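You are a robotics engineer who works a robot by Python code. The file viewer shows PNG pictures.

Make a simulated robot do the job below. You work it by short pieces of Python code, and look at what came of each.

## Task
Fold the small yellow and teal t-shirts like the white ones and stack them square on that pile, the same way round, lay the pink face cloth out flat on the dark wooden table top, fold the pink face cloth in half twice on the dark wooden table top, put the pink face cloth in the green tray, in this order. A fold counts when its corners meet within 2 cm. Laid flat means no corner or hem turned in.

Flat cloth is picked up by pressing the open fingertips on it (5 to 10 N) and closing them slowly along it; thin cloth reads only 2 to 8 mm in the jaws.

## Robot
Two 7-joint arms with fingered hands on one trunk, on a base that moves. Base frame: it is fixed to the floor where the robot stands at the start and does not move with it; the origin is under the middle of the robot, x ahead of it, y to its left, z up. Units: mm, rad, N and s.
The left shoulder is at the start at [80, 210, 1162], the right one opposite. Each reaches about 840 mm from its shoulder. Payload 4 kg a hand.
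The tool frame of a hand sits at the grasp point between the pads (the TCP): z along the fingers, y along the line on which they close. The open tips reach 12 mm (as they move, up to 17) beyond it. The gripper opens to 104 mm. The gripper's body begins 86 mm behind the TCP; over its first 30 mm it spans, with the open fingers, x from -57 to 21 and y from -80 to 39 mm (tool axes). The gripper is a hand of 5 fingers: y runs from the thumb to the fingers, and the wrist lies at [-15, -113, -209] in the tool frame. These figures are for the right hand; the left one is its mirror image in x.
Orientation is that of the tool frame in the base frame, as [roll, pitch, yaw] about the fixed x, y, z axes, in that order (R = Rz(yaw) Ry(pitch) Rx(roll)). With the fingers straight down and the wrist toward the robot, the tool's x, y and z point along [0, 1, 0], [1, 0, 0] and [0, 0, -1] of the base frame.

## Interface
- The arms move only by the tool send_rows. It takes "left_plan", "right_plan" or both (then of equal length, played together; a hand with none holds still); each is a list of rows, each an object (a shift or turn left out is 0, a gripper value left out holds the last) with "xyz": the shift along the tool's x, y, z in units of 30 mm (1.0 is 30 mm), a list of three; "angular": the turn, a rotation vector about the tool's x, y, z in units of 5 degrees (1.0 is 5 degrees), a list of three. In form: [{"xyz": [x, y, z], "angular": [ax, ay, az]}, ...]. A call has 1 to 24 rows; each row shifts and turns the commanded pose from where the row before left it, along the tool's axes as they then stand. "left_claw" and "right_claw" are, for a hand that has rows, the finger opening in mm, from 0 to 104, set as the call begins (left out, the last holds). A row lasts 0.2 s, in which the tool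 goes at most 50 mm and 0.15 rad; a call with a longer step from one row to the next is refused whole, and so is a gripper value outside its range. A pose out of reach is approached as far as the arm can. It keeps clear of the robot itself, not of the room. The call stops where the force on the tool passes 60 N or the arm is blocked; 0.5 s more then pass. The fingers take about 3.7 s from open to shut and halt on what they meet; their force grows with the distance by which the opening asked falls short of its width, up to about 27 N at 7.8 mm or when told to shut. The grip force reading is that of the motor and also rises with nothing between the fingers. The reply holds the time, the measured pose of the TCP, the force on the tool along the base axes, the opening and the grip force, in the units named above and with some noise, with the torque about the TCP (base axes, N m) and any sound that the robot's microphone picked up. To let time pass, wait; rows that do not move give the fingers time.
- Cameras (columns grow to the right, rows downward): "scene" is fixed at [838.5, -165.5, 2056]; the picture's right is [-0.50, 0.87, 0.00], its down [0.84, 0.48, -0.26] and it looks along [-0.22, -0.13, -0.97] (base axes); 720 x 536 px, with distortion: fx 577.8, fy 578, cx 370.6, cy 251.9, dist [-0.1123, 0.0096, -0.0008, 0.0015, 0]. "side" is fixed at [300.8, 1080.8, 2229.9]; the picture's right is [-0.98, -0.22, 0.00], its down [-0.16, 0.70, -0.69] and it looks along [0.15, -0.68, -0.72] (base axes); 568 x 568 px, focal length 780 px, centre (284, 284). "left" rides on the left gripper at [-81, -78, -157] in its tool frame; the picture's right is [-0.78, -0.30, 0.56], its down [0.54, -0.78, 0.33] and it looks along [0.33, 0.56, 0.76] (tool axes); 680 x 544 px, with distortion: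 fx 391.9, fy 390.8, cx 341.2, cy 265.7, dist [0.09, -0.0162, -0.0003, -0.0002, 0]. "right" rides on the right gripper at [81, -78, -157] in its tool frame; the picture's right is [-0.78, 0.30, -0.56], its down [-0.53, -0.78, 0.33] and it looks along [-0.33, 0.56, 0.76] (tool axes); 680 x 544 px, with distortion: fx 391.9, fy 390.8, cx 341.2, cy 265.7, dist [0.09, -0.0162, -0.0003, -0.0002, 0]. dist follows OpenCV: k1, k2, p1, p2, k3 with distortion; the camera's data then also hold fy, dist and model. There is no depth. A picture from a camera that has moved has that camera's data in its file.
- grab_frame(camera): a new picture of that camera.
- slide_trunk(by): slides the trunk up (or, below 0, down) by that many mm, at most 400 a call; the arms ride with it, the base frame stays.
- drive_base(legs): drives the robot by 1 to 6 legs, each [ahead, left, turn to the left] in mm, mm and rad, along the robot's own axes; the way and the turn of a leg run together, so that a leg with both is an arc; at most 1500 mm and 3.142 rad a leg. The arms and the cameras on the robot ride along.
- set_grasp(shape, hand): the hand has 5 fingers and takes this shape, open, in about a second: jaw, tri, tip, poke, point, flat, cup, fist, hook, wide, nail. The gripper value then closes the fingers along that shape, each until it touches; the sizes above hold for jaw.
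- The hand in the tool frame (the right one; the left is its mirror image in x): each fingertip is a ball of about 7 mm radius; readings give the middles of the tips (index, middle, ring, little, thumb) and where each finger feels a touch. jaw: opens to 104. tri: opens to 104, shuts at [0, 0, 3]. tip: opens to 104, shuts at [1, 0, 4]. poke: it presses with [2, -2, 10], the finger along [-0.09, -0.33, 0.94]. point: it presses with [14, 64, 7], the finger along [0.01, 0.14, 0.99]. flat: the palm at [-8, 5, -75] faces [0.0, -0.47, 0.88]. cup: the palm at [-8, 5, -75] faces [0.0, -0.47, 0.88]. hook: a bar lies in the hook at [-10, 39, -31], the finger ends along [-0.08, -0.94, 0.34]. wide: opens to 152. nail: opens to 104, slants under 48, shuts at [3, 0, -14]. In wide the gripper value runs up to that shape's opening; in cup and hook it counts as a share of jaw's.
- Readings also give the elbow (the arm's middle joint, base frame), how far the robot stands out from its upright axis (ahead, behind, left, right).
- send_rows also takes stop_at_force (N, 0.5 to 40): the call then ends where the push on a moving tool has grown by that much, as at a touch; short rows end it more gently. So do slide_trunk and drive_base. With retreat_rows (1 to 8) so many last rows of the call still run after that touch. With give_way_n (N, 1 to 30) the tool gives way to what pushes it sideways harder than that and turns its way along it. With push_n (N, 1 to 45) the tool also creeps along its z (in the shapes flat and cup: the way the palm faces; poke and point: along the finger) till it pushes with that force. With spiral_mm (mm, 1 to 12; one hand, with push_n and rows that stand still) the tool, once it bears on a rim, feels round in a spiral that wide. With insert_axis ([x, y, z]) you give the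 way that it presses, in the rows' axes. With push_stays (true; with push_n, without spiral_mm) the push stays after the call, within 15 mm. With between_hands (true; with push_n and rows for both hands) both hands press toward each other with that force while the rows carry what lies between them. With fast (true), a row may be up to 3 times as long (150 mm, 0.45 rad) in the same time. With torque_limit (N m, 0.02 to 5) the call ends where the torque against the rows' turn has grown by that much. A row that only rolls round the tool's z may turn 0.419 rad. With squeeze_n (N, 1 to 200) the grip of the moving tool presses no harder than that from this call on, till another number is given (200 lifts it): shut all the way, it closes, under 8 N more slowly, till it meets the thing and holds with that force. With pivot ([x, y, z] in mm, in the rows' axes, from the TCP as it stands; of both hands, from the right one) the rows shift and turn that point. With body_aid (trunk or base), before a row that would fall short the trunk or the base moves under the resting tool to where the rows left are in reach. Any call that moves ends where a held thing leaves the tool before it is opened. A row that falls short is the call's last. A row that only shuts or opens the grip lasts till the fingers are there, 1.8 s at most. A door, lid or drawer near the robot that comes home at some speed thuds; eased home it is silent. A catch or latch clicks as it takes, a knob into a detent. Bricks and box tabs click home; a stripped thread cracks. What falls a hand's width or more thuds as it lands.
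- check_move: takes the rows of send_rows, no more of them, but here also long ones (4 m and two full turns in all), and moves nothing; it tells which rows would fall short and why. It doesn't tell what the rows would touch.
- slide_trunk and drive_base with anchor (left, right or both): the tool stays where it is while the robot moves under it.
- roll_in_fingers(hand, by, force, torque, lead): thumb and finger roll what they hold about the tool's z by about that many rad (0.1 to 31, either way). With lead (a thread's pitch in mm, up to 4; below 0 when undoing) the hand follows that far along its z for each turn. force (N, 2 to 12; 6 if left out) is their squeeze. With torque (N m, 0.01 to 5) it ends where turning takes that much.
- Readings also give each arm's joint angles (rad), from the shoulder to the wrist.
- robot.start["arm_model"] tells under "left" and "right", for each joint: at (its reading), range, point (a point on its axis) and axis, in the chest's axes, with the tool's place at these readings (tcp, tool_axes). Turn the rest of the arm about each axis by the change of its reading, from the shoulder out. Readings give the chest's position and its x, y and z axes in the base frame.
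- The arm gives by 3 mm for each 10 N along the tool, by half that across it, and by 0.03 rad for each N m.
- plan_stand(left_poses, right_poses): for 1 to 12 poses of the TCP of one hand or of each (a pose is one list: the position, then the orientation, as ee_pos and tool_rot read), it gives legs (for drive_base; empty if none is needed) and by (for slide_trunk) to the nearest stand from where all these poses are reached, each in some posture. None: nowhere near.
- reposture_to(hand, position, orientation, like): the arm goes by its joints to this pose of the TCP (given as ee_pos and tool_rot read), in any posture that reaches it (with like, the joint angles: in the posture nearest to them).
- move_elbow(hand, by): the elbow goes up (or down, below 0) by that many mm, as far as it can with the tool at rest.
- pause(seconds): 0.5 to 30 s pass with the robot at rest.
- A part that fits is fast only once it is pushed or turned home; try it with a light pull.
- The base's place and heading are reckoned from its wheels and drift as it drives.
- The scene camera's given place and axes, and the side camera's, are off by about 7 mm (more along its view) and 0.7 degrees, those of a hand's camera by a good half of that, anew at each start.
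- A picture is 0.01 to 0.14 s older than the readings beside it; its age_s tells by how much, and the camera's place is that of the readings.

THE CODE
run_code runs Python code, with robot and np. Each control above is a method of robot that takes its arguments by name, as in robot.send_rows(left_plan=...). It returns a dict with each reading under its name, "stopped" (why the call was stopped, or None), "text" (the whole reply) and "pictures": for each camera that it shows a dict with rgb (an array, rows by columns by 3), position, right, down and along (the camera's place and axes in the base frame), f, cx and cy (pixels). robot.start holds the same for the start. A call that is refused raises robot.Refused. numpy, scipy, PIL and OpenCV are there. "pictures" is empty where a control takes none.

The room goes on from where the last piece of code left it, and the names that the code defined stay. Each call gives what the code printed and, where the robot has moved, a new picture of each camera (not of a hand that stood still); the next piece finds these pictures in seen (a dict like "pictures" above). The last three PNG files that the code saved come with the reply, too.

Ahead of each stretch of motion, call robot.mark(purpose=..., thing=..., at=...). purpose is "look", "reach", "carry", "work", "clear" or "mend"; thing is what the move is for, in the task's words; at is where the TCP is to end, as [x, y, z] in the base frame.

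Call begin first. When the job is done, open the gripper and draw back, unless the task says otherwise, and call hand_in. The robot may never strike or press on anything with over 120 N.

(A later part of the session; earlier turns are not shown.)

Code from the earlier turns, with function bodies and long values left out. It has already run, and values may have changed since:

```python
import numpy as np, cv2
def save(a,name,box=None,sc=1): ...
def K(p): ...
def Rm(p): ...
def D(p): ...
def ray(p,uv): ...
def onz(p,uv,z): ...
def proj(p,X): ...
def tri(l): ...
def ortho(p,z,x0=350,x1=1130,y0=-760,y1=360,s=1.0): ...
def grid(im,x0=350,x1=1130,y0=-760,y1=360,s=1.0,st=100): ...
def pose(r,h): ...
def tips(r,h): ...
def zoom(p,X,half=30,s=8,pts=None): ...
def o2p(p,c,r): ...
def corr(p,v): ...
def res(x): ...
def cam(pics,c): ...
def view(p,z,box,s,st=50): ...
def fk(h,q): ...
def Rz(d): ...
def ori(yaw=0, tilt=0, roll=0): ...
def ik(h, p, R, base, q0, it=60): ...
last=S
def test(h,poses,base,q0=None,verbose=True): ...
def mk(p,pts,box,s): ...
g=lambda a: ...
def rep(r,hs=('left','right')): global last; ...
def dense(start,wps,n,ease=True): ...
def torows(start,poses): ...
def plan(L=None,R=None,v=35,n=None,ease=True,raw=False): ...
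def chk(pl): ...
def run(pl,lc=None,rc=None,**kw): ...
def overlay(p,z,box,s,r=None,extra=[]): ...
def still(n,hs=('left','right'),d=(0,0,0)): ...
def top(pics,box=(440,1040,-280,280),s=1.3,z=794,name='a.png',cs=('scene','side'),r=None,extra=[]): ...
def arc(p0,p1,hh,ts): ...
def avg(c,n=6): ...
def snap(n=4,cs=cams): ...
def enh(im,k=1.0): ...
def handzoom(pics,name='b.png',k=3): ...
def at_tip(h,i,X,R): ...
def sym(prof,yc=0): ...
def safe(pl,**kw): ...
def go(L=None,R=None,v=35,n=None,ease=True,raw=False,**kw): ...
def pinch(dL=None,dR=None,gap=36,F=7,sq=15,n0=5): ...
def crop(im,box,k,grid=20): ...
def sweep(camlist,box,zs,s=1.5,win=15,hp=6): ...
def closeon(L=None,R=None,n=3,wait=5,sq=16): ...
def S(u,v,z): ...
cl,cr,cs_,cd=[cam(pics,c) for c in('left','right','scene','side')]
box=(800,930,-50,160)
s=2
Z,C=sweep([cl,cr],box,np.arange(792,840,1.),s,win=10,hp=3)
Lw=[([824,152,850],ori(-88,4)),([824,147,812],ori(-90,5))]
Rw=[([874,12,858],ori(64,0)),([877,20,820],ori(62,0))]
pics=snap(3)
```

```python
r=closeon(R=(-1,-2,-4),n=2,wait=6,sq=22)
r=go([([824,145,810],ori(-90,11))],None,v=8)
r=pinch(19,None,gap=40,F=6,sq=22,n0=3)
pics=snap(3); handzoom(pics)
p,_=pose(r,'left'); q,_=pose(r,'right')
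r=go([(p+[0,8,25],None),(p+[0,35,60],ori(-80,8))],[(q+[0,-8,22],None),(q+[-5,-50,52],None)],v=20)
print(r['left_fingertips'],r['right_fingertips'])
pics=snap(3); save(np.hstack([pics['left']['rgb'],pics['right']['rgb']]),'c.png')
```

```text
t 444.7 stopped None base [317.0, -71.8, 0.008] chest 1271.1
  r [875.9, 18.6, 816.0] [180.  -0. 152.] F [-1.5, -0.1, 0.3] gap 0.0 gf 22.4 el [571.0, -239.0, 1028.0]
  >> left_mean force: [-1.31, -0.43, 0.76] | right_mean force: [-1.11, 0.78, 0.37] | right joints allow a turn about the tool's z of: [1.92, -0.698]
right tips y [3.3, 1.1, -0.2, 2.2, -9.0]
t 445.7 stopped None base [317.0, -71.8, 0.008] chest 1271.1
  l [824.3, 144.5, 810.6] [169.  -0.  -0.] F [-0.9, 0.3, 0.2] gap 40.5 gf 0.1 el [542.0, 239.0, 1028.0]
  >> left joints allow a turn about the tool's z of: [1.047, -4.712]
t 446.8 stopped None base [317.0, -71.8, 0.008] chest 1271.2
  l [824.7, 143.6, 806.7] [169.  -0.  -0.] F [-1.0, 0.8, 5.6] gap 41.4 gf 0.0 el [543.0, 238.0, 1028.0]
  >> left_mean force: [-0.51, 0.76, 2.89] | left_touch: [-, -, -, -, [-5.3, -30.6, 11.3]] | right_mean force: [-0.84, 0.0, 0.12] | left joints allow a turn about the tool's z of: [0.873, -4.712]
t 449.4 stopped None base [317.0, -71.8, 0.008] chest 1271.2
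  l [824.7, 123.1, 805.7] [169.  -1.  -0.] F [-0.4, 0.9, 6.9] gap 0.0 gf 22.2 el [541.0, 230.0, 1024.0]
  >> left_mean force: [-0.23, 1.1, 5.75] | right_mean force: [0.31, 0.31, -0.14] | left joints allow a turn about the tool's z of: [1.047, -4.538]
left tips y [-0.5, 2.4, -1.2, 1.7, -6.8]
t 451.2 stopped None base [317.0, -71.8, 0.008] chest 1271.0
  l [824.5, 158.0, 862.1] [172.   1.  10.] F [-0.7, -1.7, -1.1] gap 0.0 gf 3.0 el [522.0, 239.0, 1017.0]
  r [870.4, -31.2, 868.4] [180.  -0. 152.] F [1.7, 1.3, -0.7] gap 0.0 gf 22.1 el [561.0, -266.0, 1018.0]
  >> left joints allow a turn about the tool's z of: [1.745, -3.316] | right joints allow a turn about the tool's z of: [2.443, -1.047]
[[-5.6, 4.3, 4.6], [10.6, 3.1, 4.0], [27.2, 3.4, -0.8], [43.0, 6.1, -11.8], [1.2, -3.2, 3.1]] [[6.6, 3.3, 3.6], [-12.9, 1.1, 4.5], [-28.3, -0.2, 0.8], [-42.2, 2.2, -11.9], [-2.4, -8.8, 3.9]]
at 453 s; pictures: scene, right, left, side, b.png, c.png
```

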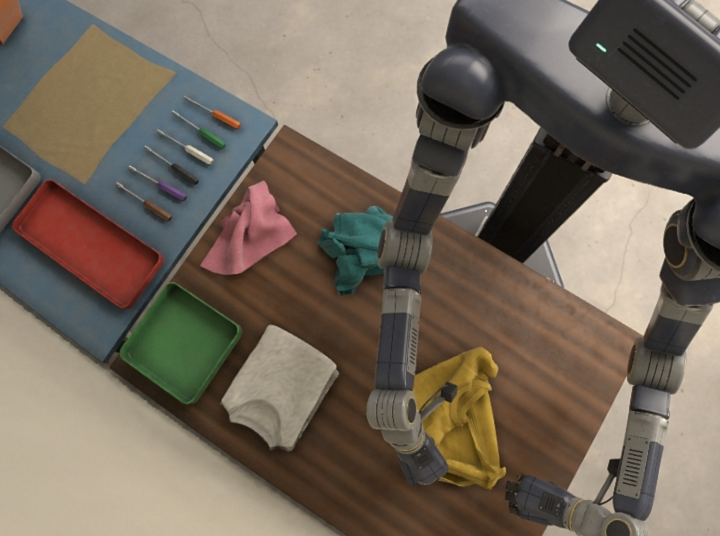

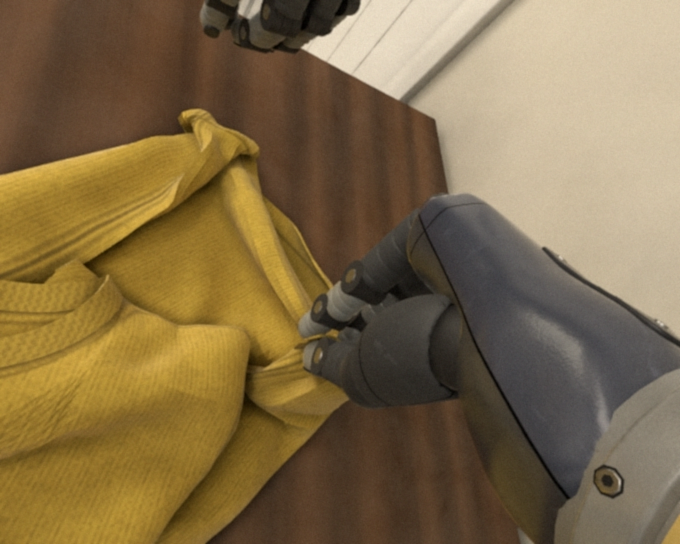

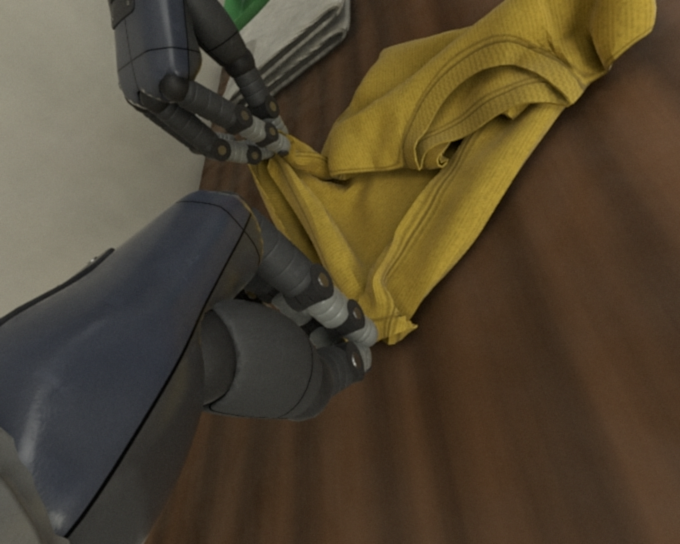

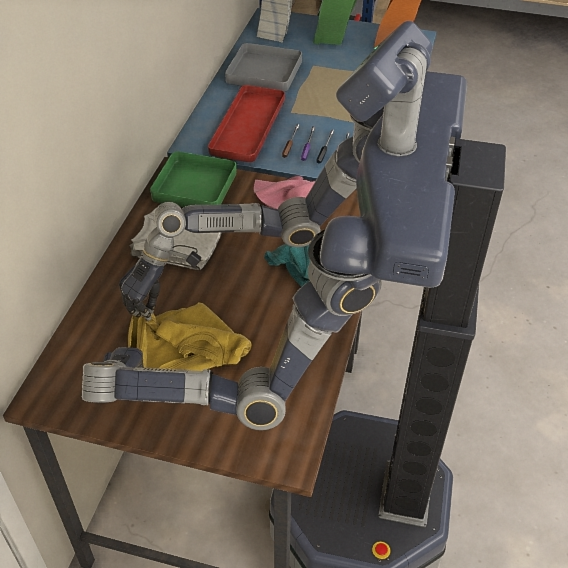

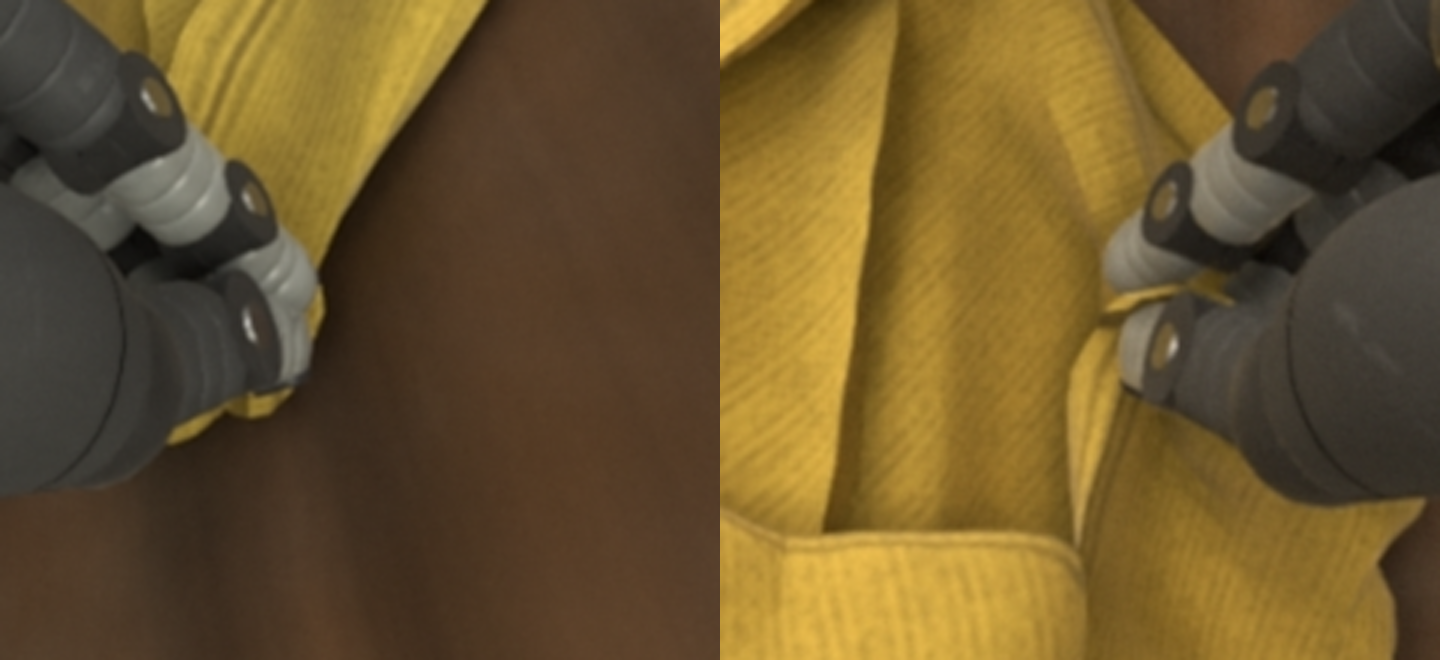

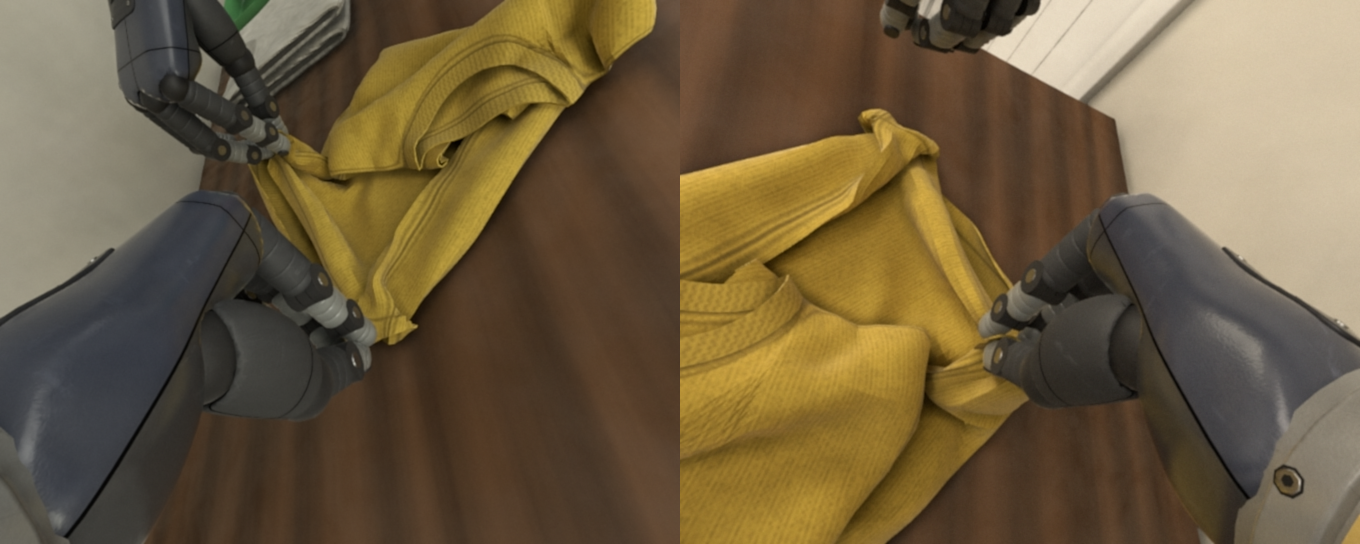

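```python
P=snap(6)
top(P,box=(520,1040,-260,260),s=1.5,z=800,r=last)
save(np.hstack([P['left']['rgb'],P['right']['rgb']]),'b.png')
save(np.hstack([cv2.resize(P['scene']['rgb'],None,fx=1.4,fy=1.4),cv2.resize(P['side']['rgb'],(750,750))]),'c.png')
rep(last)
print(last['left_fingertips'],last['right_fingertips'])
```

```text
t 451.2 stopped None base [317.0, -71.8, 0.008] chest 1271.0
  l [824.5, 158.0, 862.1] [172.   1.  10.] F [-0.7, -1.7, -1.1] gap 0.0 gf 3.0 el [522.0, 239.0, 1017.0]
  r [870.4, -31.2, 868.4] [180.  -0. 152.] F [1.7, 1.3, -0.7] gap 0.0 gf 22.1 el [561.0, -266.0, 1018.0]
  >> left joints allow a turn about the tool's z of: [1.745, -3.316] | right joints allow a turn about the tool's z of: [2.443, -1.047]
[[-5.6, 4.3, 4.6], [10.6, 3.1, 4.0], [27.2, 3.4, -0.8], [43.0, 6.1, -11.8], [1.2, -3.2, 3.1]] [[6.6, 3.3, 3.6], [-12.9, 1.1, 4.5], [-28.3, -0.2, 0.8], [-42.2, 2.2, -11.9], [-2.4, -8.8, 3.9]]
at 453 s; pictures: a.png, b.png, c.png
```

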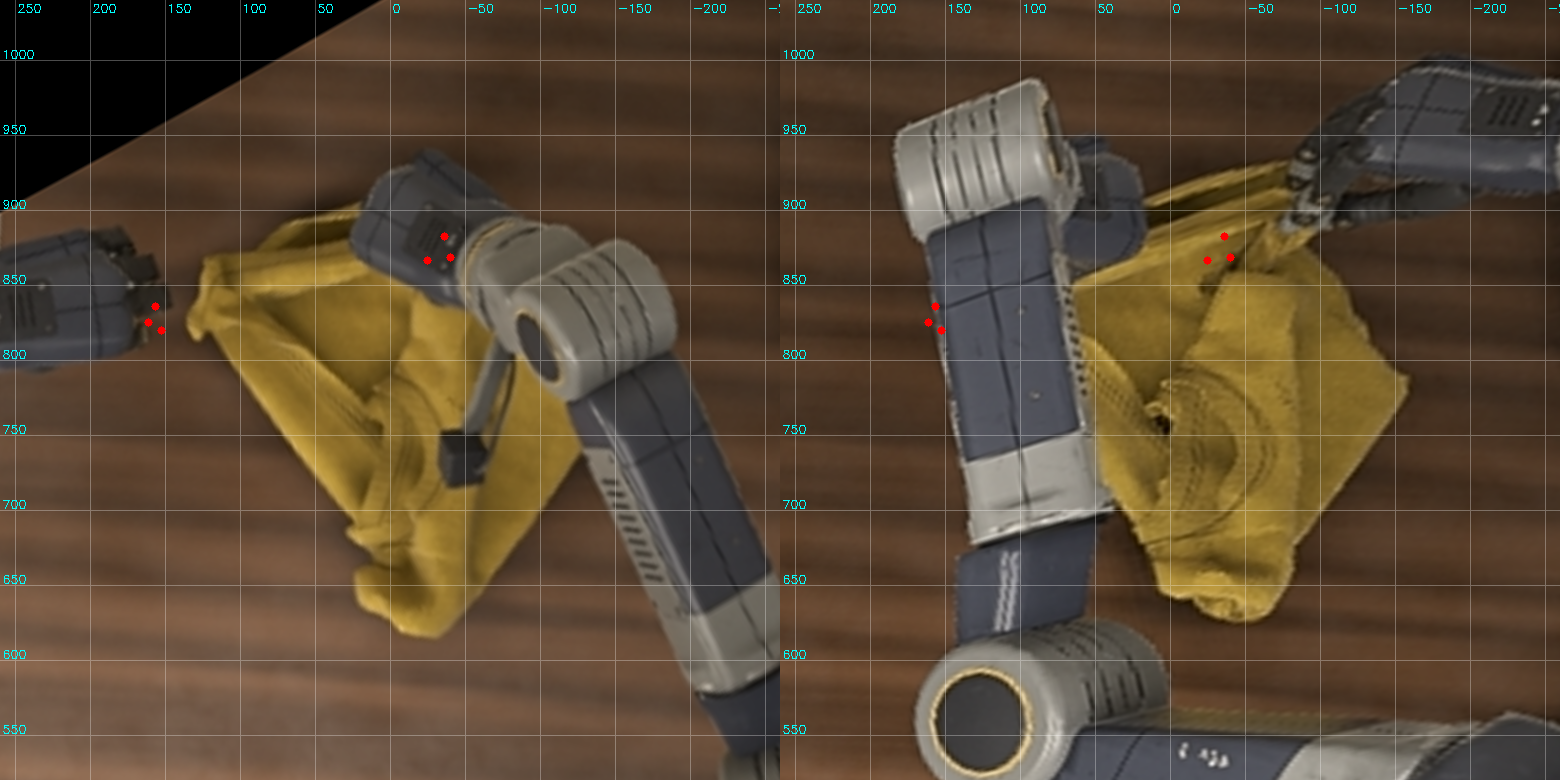

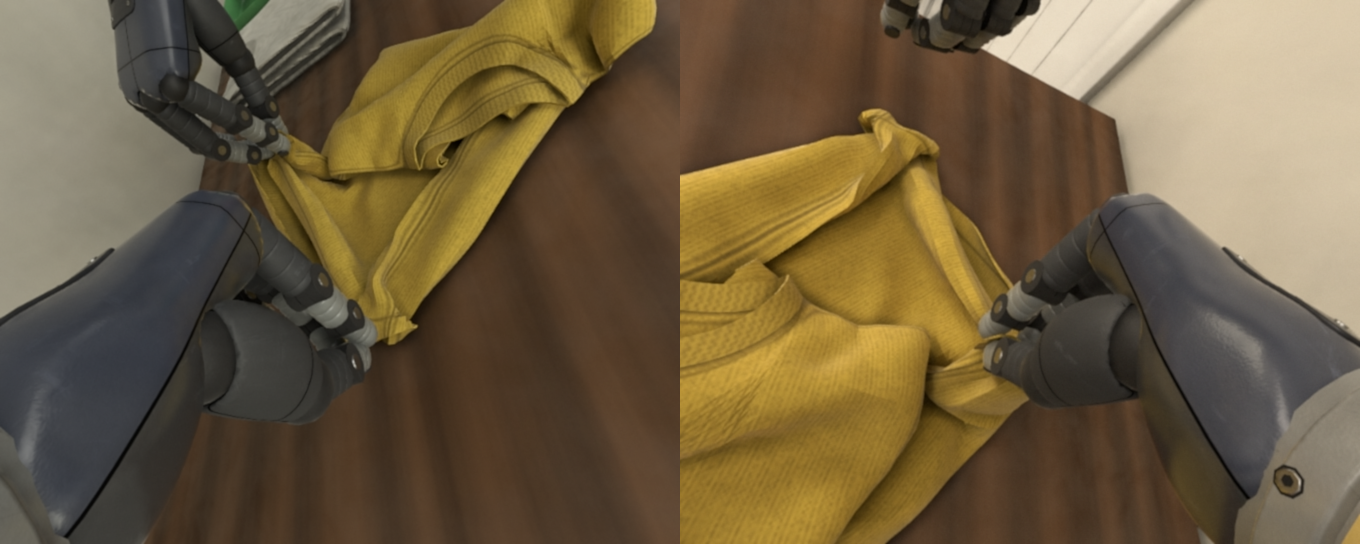

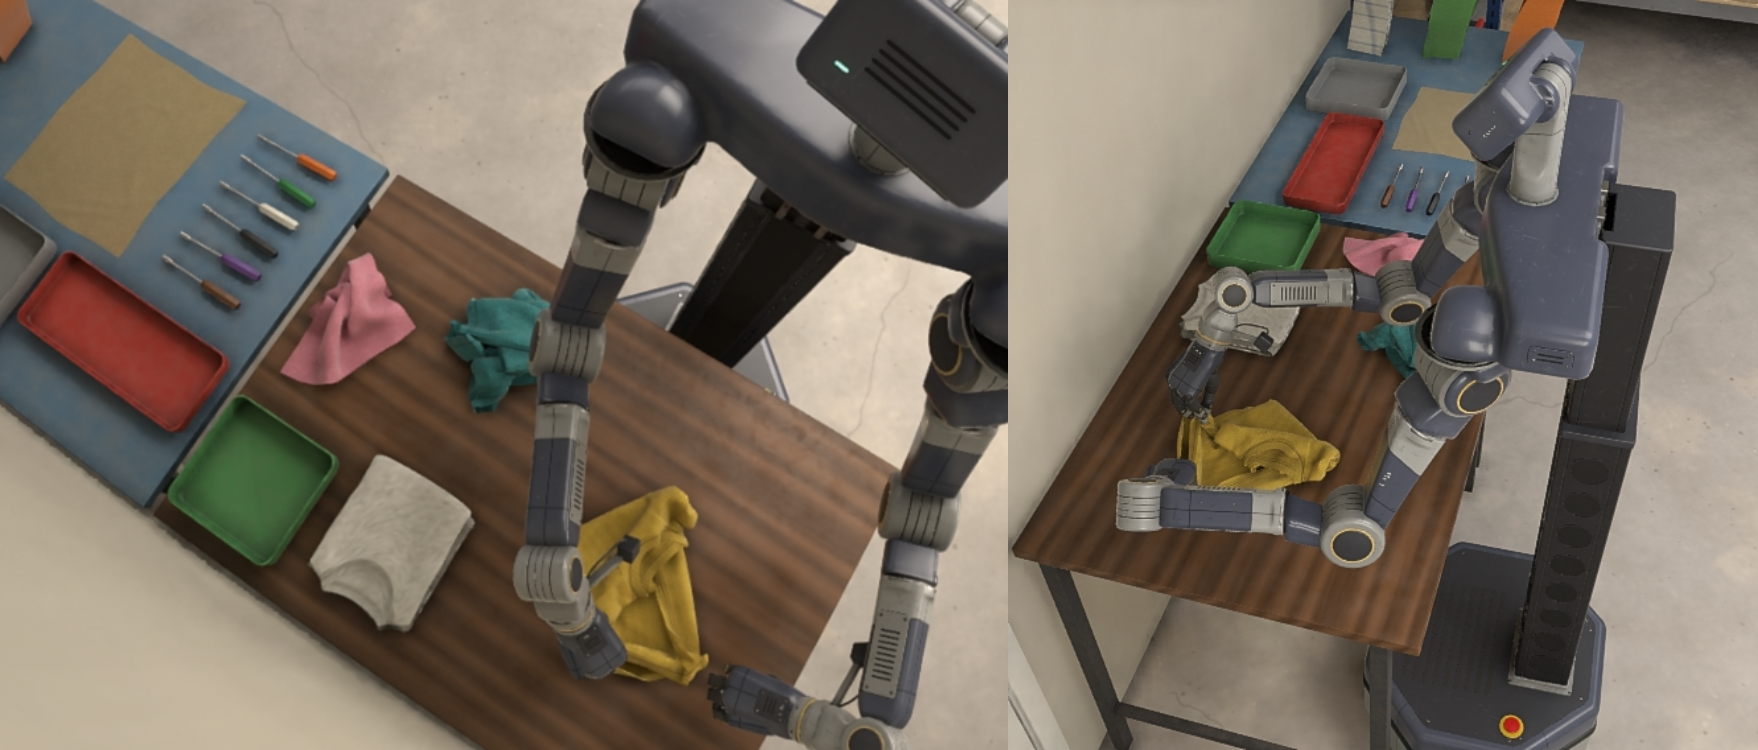

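```python
a=crop(P['right']['rgb'],(140,90,300,230),5)
b=crop(P['left']['rgb'],(320,230,480,370),5)
save(np.hstack([a,b]),'a.png')
c=crop(P['scene']['rgb'],(440,430,530,510),9,10)
save(c,'b.png')
```

```text
at 453 s; pictures: a.png, b.png
```

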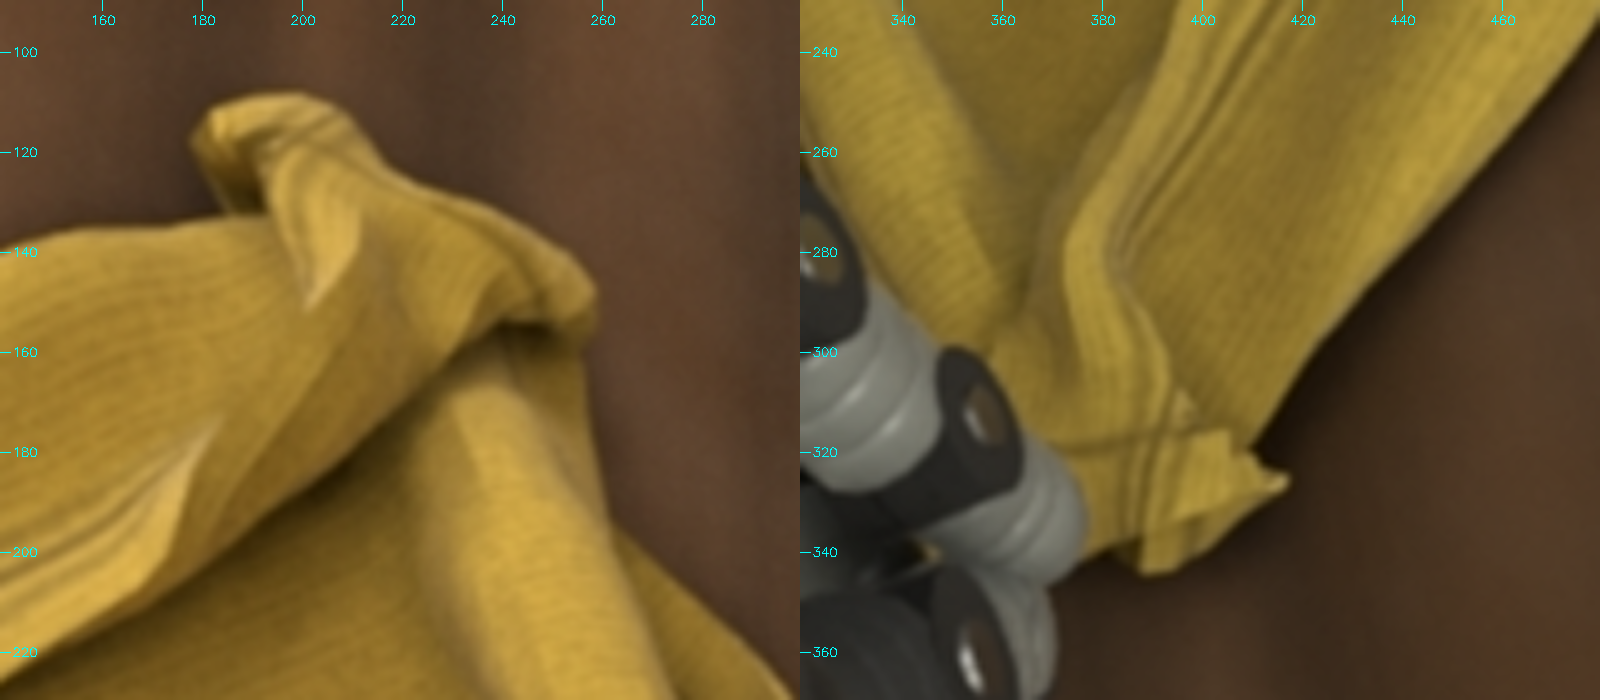

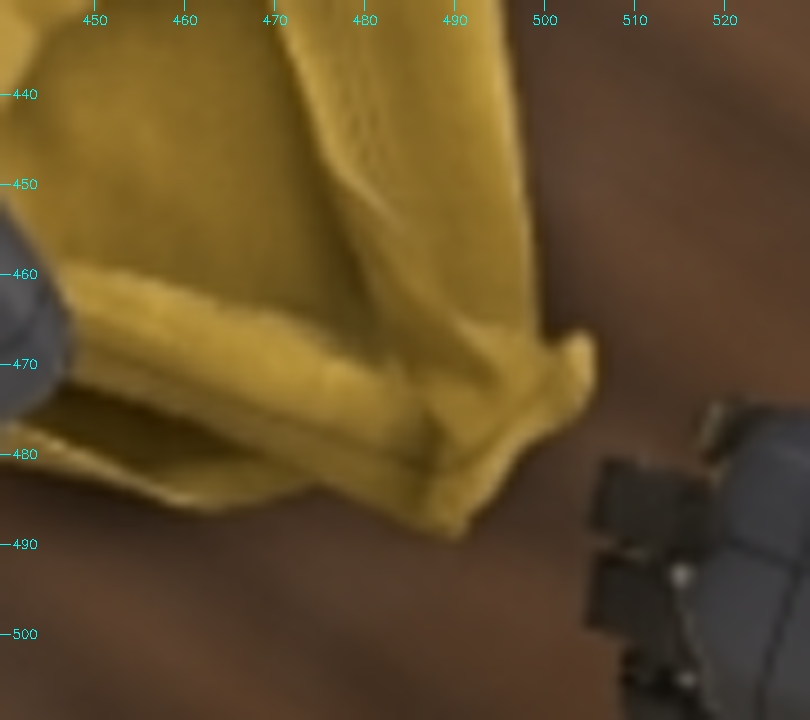

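```python
cl,cr,cs_=cam(P,'left'),cam(P,'right'),cam(P,'scene')
print('cross',tri([(cl,(391,317)),(cr,(202,117))]))
print('tip',tri([(cl,(417,326)),(cr,(183,113)),(cs_,(504,467))]))
print('seam end',tri([(cl,(389,344)),(cr,(208,111))]))
print('seam in',tri([(cl,(384,280)),(cr,(183,173))]))
zs=np.arange(790,850,2.)
box=(780,890,70,160)
H,Sc=sweep([cl,cr,cs_],box,zs,s=2,win=9,hp=4)
np.set_printoptions(linewidth=220)
print('y  ',[160-i*5 for i in range(18)])
for i in range(0,H.shape[0],10): print(890-i//2,[int(H[i,j]) if Sc[i,j]>.35 else 0 for j in range(0,H.shape[1],10)])
save(np.hstack([overlay(c,812,box,6,None,[]) for c in (cl,cr,cs_)]),'a.png')
```

```text
cross (array([824.8, 125.5, 813.5]), [0.0, 0.0])
tip (array([814.7, 130.1, 802.8]), [1.6, 2.3, 2.9])
seam end (array([831.6, 138.6, 806.8]), [1.0, 1.0])
seam in (array([823.3,  90. , 801.9]), [6.6, 6.6])
y   [160, 155, 150, 145, 140, 135, 130, 125, 120, 115, 110, 105, 100, 95, 90, 85, 80, 75]
890 [790, 796, 798, 800, 798, 800, 812, 812, 816, 816, 0, 0, 794, 794, 0, 0, 800, 800]
885 [0, 0, 798, 814, 0, 0, 816, 790, 814, 814, 0, 848, 794, 806, 0, 0, 0, 800]
880 [828, 792, 0, 0, 0, 0, 818, 818, 816, 0, 0, 790, 0, 0, 0, 0, 0, 0]
875 [830, 790, 790, 800, 808, 0, 828, 806, 804, 0, 792, 790, 0, 832, 0, 0, 0, 0]
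870 [832, 790, 0, 0, 810, 828, 830, 808, 804, 0, 848, 844, 0, 0, 796, 796, 824, 0]
865 [0, 796, 0, 820, 0, 834, 834, 0, 802, 834, 834, 834, 0, 844, 844, 824, 824, 0]
860 [790, 0, 0, 0, 0, 0, 0, 0, 0, 836, 836, 832, 832, 830, 846, 824, 796, 798]
855 [794, 0, 0, 816, 0, 0, 0, 800, 800, 834, 812, 812, 814, 794, 808, 806, 814, 818]
850 [796, 794, 0, 818, 0, 0, 0, 796, 802, 836, 812, 812, 814, 812, 814, 822, 822, 820]
845 [806, 798, 804, 0, 0, 790, 848, 0, 806, 804, 808, 814, 812, 812, 844, 848, 824, 822]
840 [814, 0, 808, 0, 842, 804, 826, 0, 808, 812, 814, 828, 830, 812, 814, 0, 0, 0]
835 [798, 846, 0, 794, 0, 0, 794, 844, 796, 814, 816, 818, 826, 0, 816, 814, 812, 812]
830 [798, 802, 806, 796, 0, 0, 800, 0, 810, 814, 818, 822, 824, 824, 0, 808, 812, 812]
825 [798, 802, 806, 806, 0, 0, 810, 812, 810, 818, 822, 824, 824, 822, 816, 814, 812, 812]
820 [796, 794, 794, 806, 806, 0, 810, 810, 838, 798, 798, 836, 820, 0, 816, 814, 812, 812]
815 [796, 796, 794, 806, 806, 0, 810, 798, 798, 798, 800, 800, 0, 0, 0, 816, 814, 814]
810 [796, 796, 790, 804, 804, 802, 810, 798, 798, 800, 800, 800, 838, 0, 0, 794, 816, 794]
805 [794, 792, 792, 792, 792, 804, 808, 800, 800, 800, 836, 800, 800, 802, 802, 818, 0, 794]
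800 [802, 802, 792, 792, 792, 792, 798, 800, 800, 800, 800, 800, 800, 802, 804, 804, 802, 802]
795 [832, 802, 790, 790, 790, 792, 794, 802, 800, 800, 800, 800, 800, 800, 804, 806, 804, 802]
790 [792, 790, 790, 790, 790, 790, 790, 794, 800, 800, 800, 798, 798, 798, 802, 806, 806, 804]
785 [790, 792, 794, 792, 792, 792, 790, 792, 800, 800, 798, 798, 798, 798, 798, 802, 806, 806]
at 453 s; pictures: a.png
```

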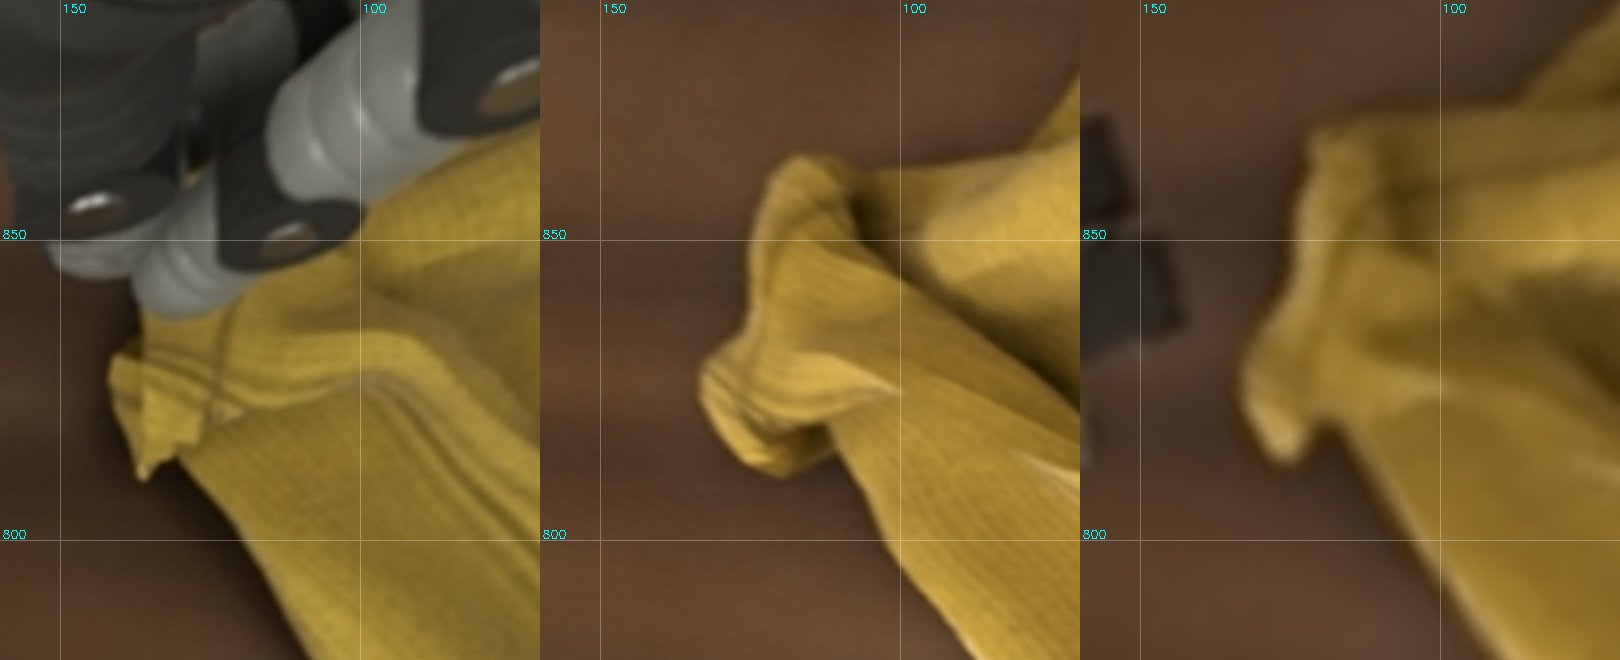

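```python
robot.mark(purpose='mend',thing='yellow t-shirt, left hem corner',at=[826,121,830])
go(L=[([826,135,850],ori(-35,6)),([827,121,828],ori(-10,6))],lc=38,v=25)
P=snap(4,('left','right','scene'))
save(np.hstack([crop(P['left']['rgb'],(270,220,520,460),3),crop(P['right']['rgb'],(100,20,350,260),3)]),'a.png')
print(tips(last,'left').round(0))
```

```text
t 456.0 stopped None base [317.0, -71.8, 0.008] chest 1271.0
  l [826.8, 120.5, 828.5] [174.  -0.  81.] F [0.6, 2.6, 0.5] gap 37.2 gf 0.1 el [398.0, 150.0, 971.0]
  >> left joints allow a turn about the tool's z of: [3.142, -3.142]
[[852. 110. 827.]
 [855. 126. 827.]
 [856. 142. 832.]
 [860. 157. 844.]
 [799. 125. 823.]]
at 456 s; pictures: scene, left, side, a.png
```

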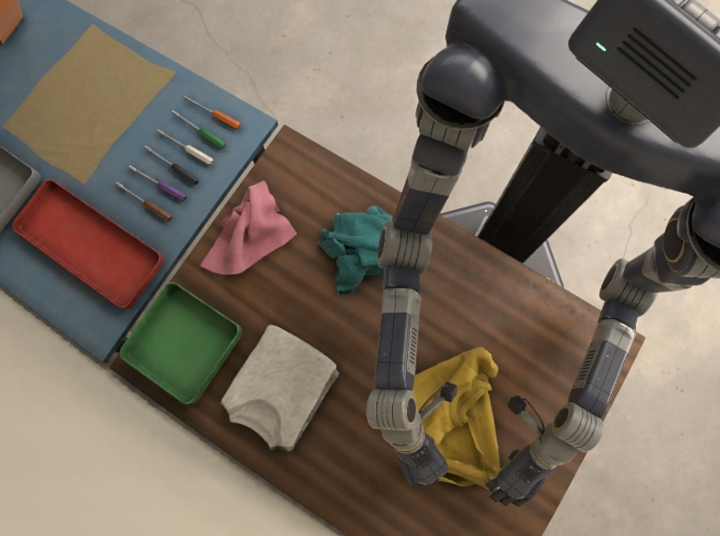

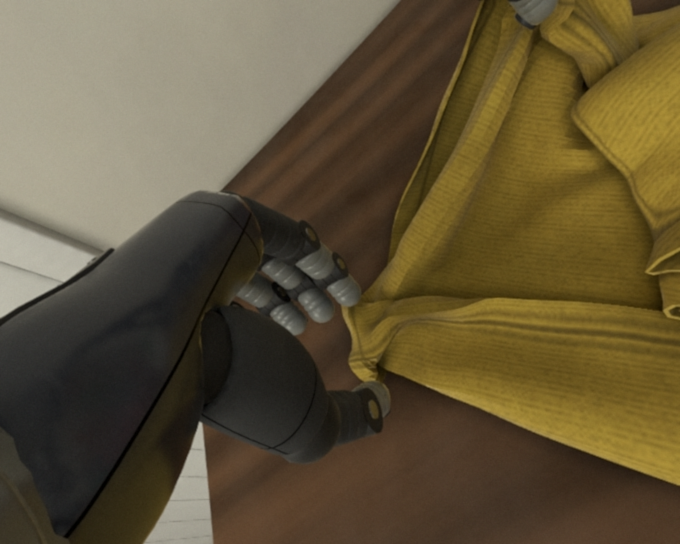

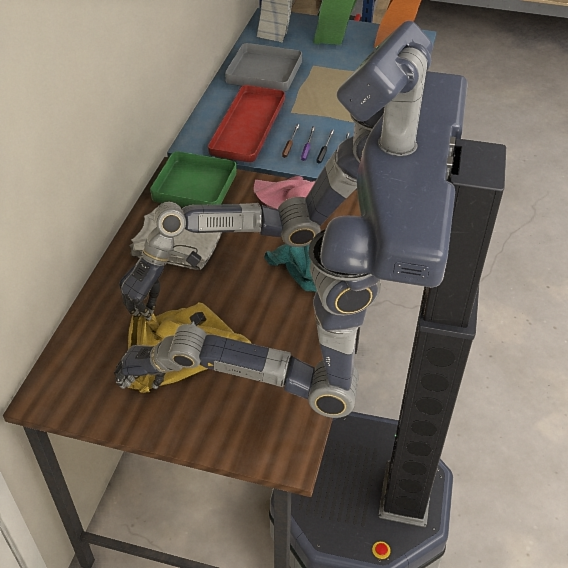

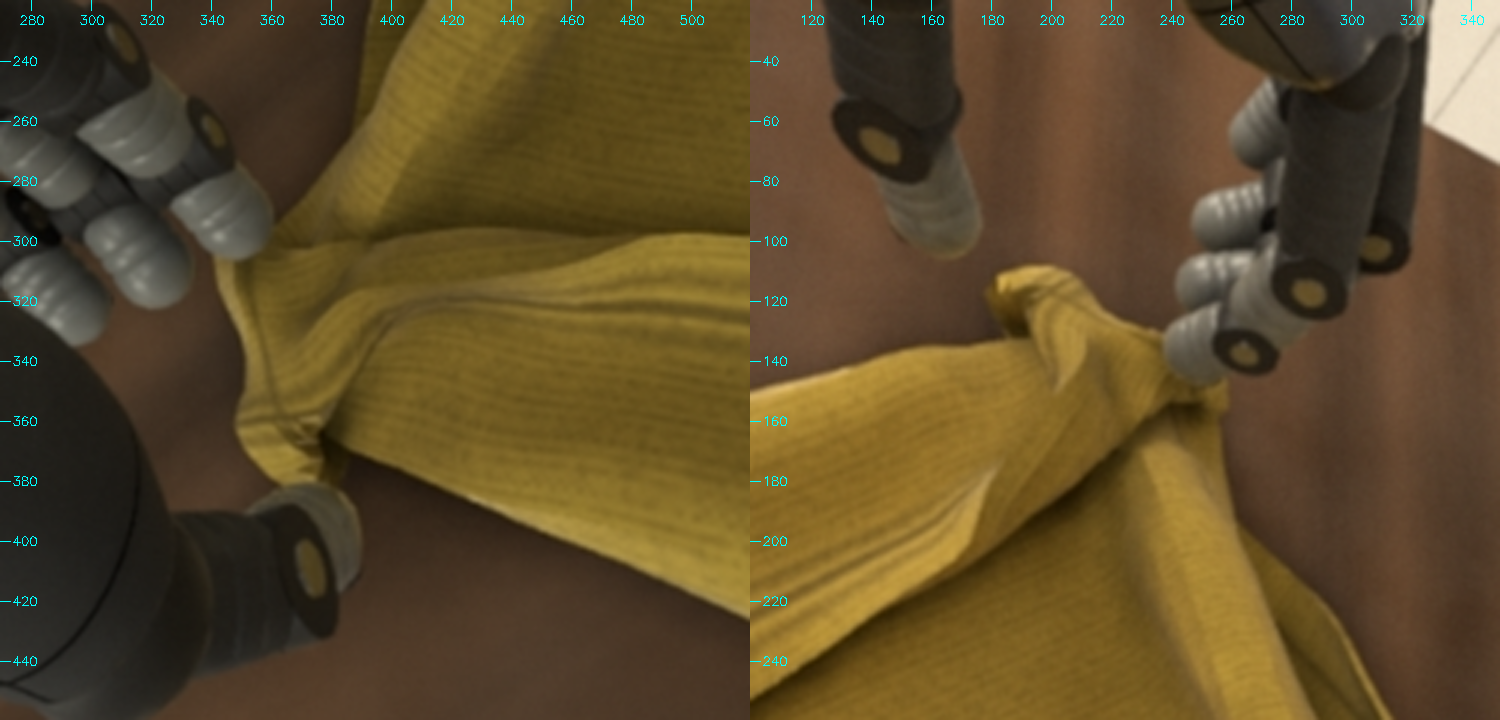

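```python
robot.mark(purpose='mend',thing='yellow t-shirt, left hem corner',at=[825,120,805])
go(L=[([825,120,808],ori(-10,5))],v=15)
pinch(dL=0,gap=38,F=5,sq=22,n0=3)
go(L=[([835,135,865],ori(-35,5))],v=25)
P=snap(4,('left','right','scene'))
print(last['left_fingertips'])
save(np.hstack([crop(P['left']['rgb'],(270,220,520,460),3),crop(P['right']['rgb'],(100,0,350,240),3)]),'a.png')
```

```text
t 456.7 stopped None base [317.0, -71.8, 0.008] chest 1271.0
  l [825.6, 120.5, 808.0] [175.  -0.  80.] F [0.7, 0.0, 0.8] gap 37.2 gf 0.0 el [397.0, 149.0, 971.0]
  >> left joints allow a turn about the tool's z of: [3.142, -3.142]
t 457.8 stopped None base [317.0, -71.8, 0.008] chest 1271.1
  l [825.3, 120.6, 804.8] [175.  -0.  80.] F [1.2, 0.3, 1.5] gap 37.8 gf 0.0 el [396.0, 149.0, 971.0]
  >> left_mean force: [0.36, 0.32, 1.02] | left_touch: [-, -, -, -, [-2.6, -31.2, 12.4]] | right_mean force: [0.85, 0.57, -0.65] | left joints allow a turn about the tool's z of: [2.967, -3.142]
t 462.0 stopped None base [317.0, -71.8, 0.008] chest 1271.1
  l [826.7, 120.8, 804.8] [175.  -0.  80.] F [-0.1, 0.4, 5.4] gap 0.0 gf 21.7 el [398.0, 150.0, 971.0]
  >> left_mean force: [0.1, 0.52, 5.05] | right_mean force: [1.14, 0.02, -0.11] | left joints allow a turn about the tool's z of: [2.967, -3.142]
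left tips y [7.8, 3.9, -0.9, 2.9, -6.7]
t 463.5 stopped None base [317.0, -71.8, 0.008] chest 1271.0
  l [834.3, 135.2, 862.4] [175.   0.  55.] F [-0.5, -0.2, -1.2] gap 0.0 gf 21.9 el [448.0, 181.0, 978.0]
  >> left joints allow a turn about the tool's z of: [2.618, -3.84]
[[-5.9, 8.4, 3.9], [8.2, 3.9, 5.6], [27.1, -0.9, -0.3], [43.0, 2.9, -12.3], [-1.6, -6.8, 3.5]]
at 464 s; pictures: scene, left, side, a.png
```

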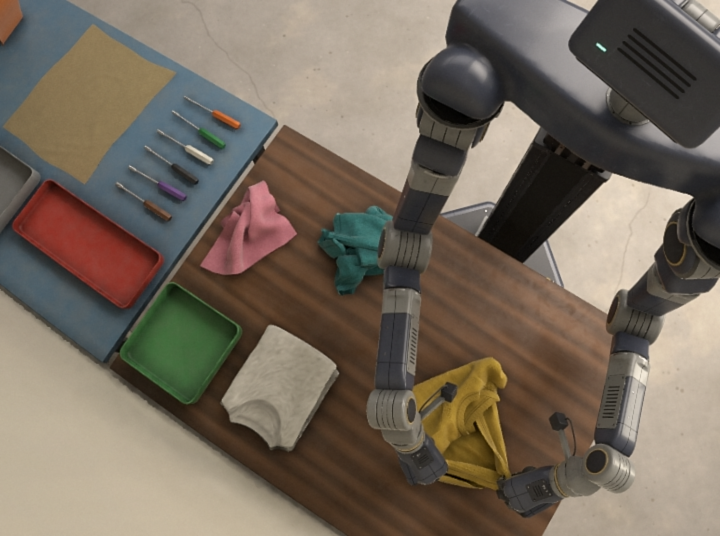

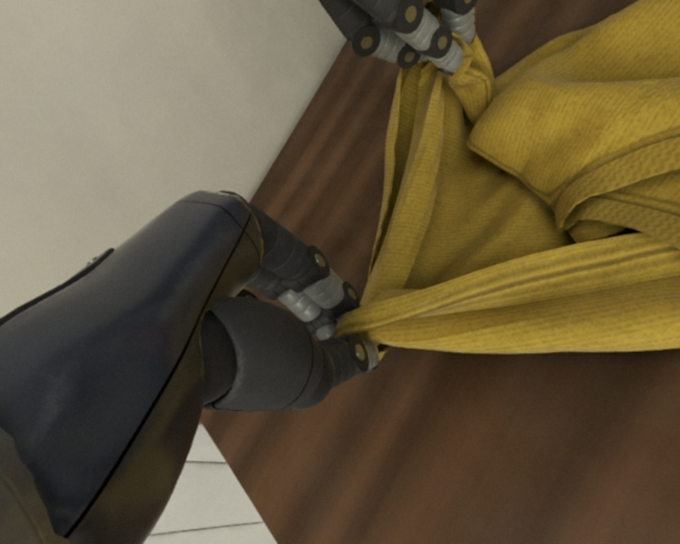

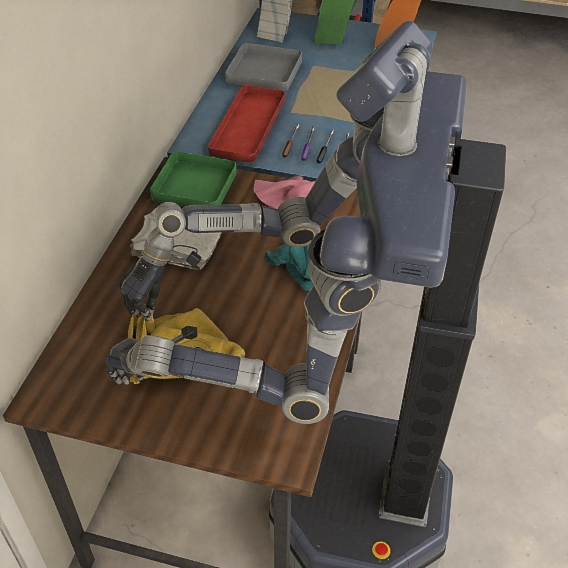

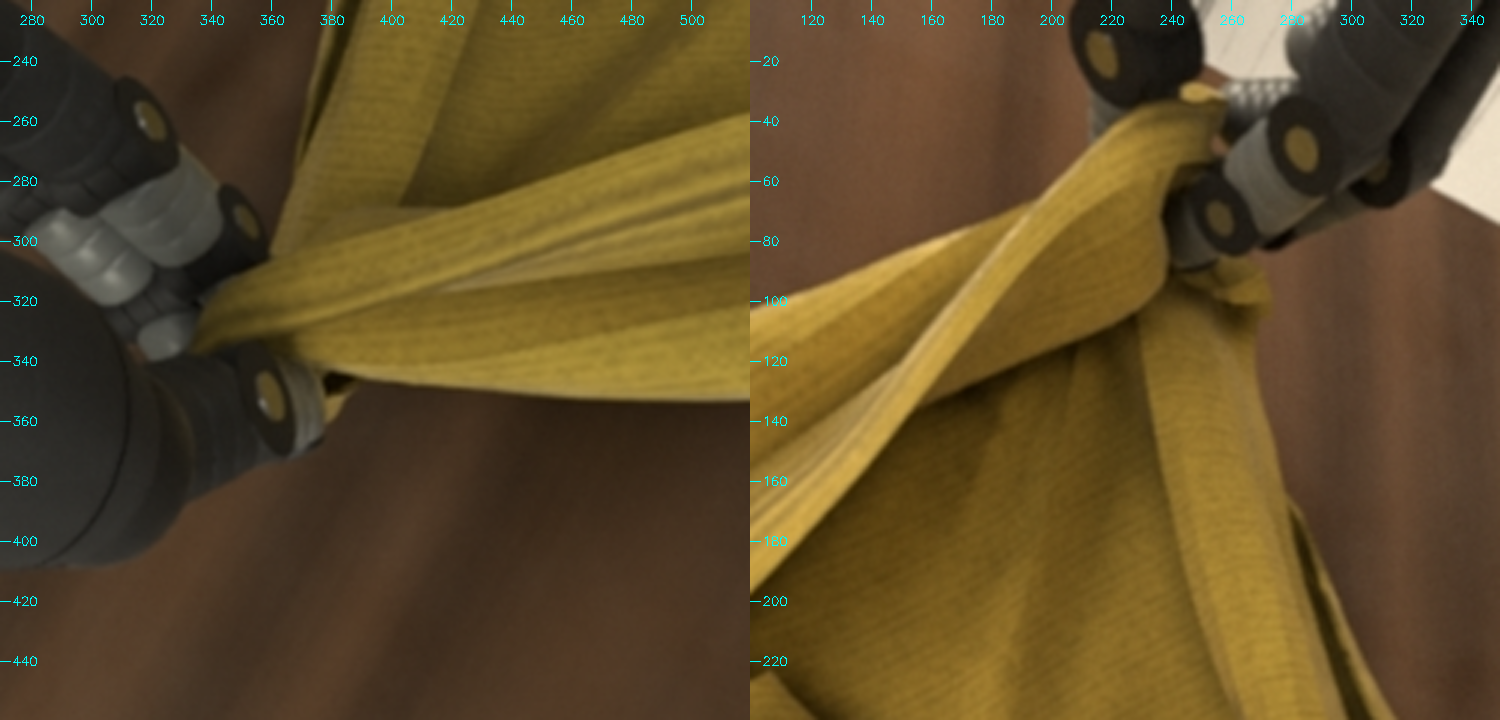

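```python
robot.mark(purpose='mend',thing='yellow t-shirt, hang it by the hem',at=[650,135,1265])
Lw=[([815,140,960],ori(-55,12)),([740,140,1130],ori(-62,22)),([650,140,1265],ori(-62,30))]
Rw=[([825,-75,960],ori(62,10)),([740,-115,1130],ori(62,22)),([650,-125,1265],ori(62,30))]
pl=plan(Lw,Rw,v=38); chk(pl)
```

```text
check 16 rows: every row is in reach
left fingertips at the last pose, as now bent (base frame): [[650.0, 130.0, 1265.0], [661.0, 138.0, 1262.0], [674.0, 154.0, 1264.0], [687.0, 164.0, 1276.0], [647.0, 143.0, 1258.0]]
right fingertips at the last pose, as now bent (base frame): [[646.0, -117.0, 1263.0], [663.0, -127.0, 1261.0], [675.0, -137.0, 1264.0], [685.0, -148.0, 1276.0], [649.0, -130.0, 1257.0]]
at 464 s; pictures: scene, side
```

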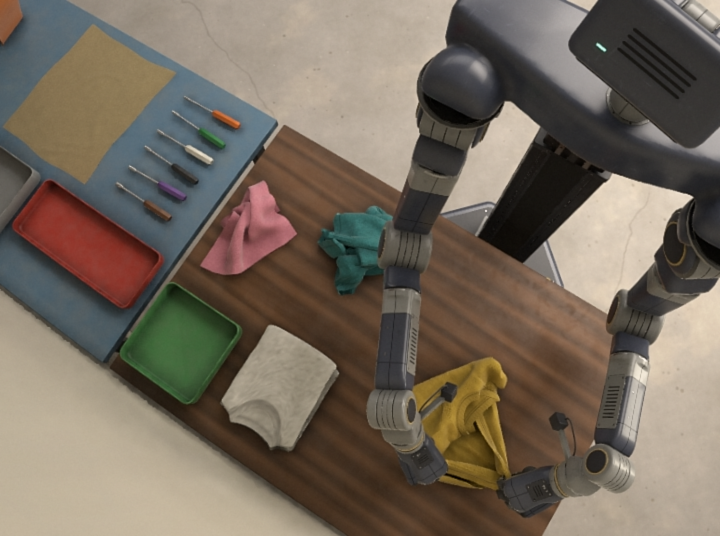

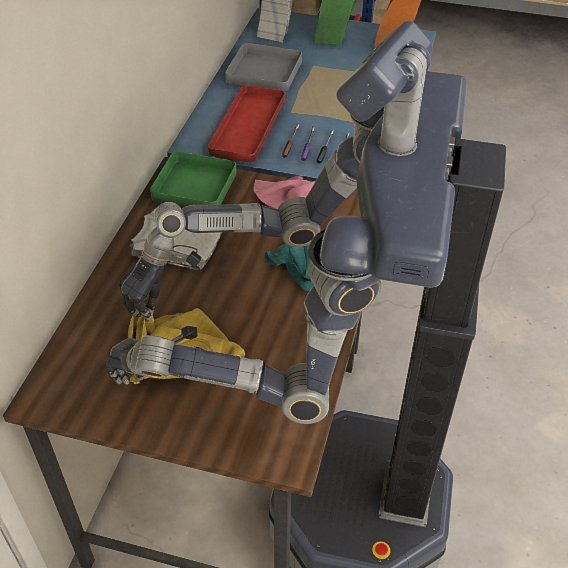

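```python
run(pl)
print(last['left_fingertips'],last['right_fingertips'])
```

```text
t 467.7 stopped None base [317.0, -71.8, 0.008] chest 1271.0
  l [650.5, 139.6, 1265.0] [150.   0.  28.] F [0.4, -1.2, -1.9] gap 0.0 gf 22.1 el [497.0, 366.0, 1101.0]
  r [649.7, -124.0, 1264.7] [150.   0. 152.] F [0.6, 3.4, -1.6] gap 0.0 gf 21.8 el [617.0, -416.0, 1114.0]
  >> left joints allow a turn about the tool's z of: [1.745, -1.745] | right joints allow a turn about the tool's z of: [1.222, -2.443]
[[-5.9, 8.4, 3.9], [8.2, 3.9, 5.6], [27.1, -0.9, -0.3], [43.0, 2.9, -12.3], [-1.6, -6.8, 3.5]] [[6.6, 3.3, 3.6], [-12.8, 2.5, 5.2], [-28.0, -0.2, -0.6], [-42.2, 2.2, -11.9], [-1.9, -7.4, 4.2]]
at 468 s; pictures: scene, right, left, side
```

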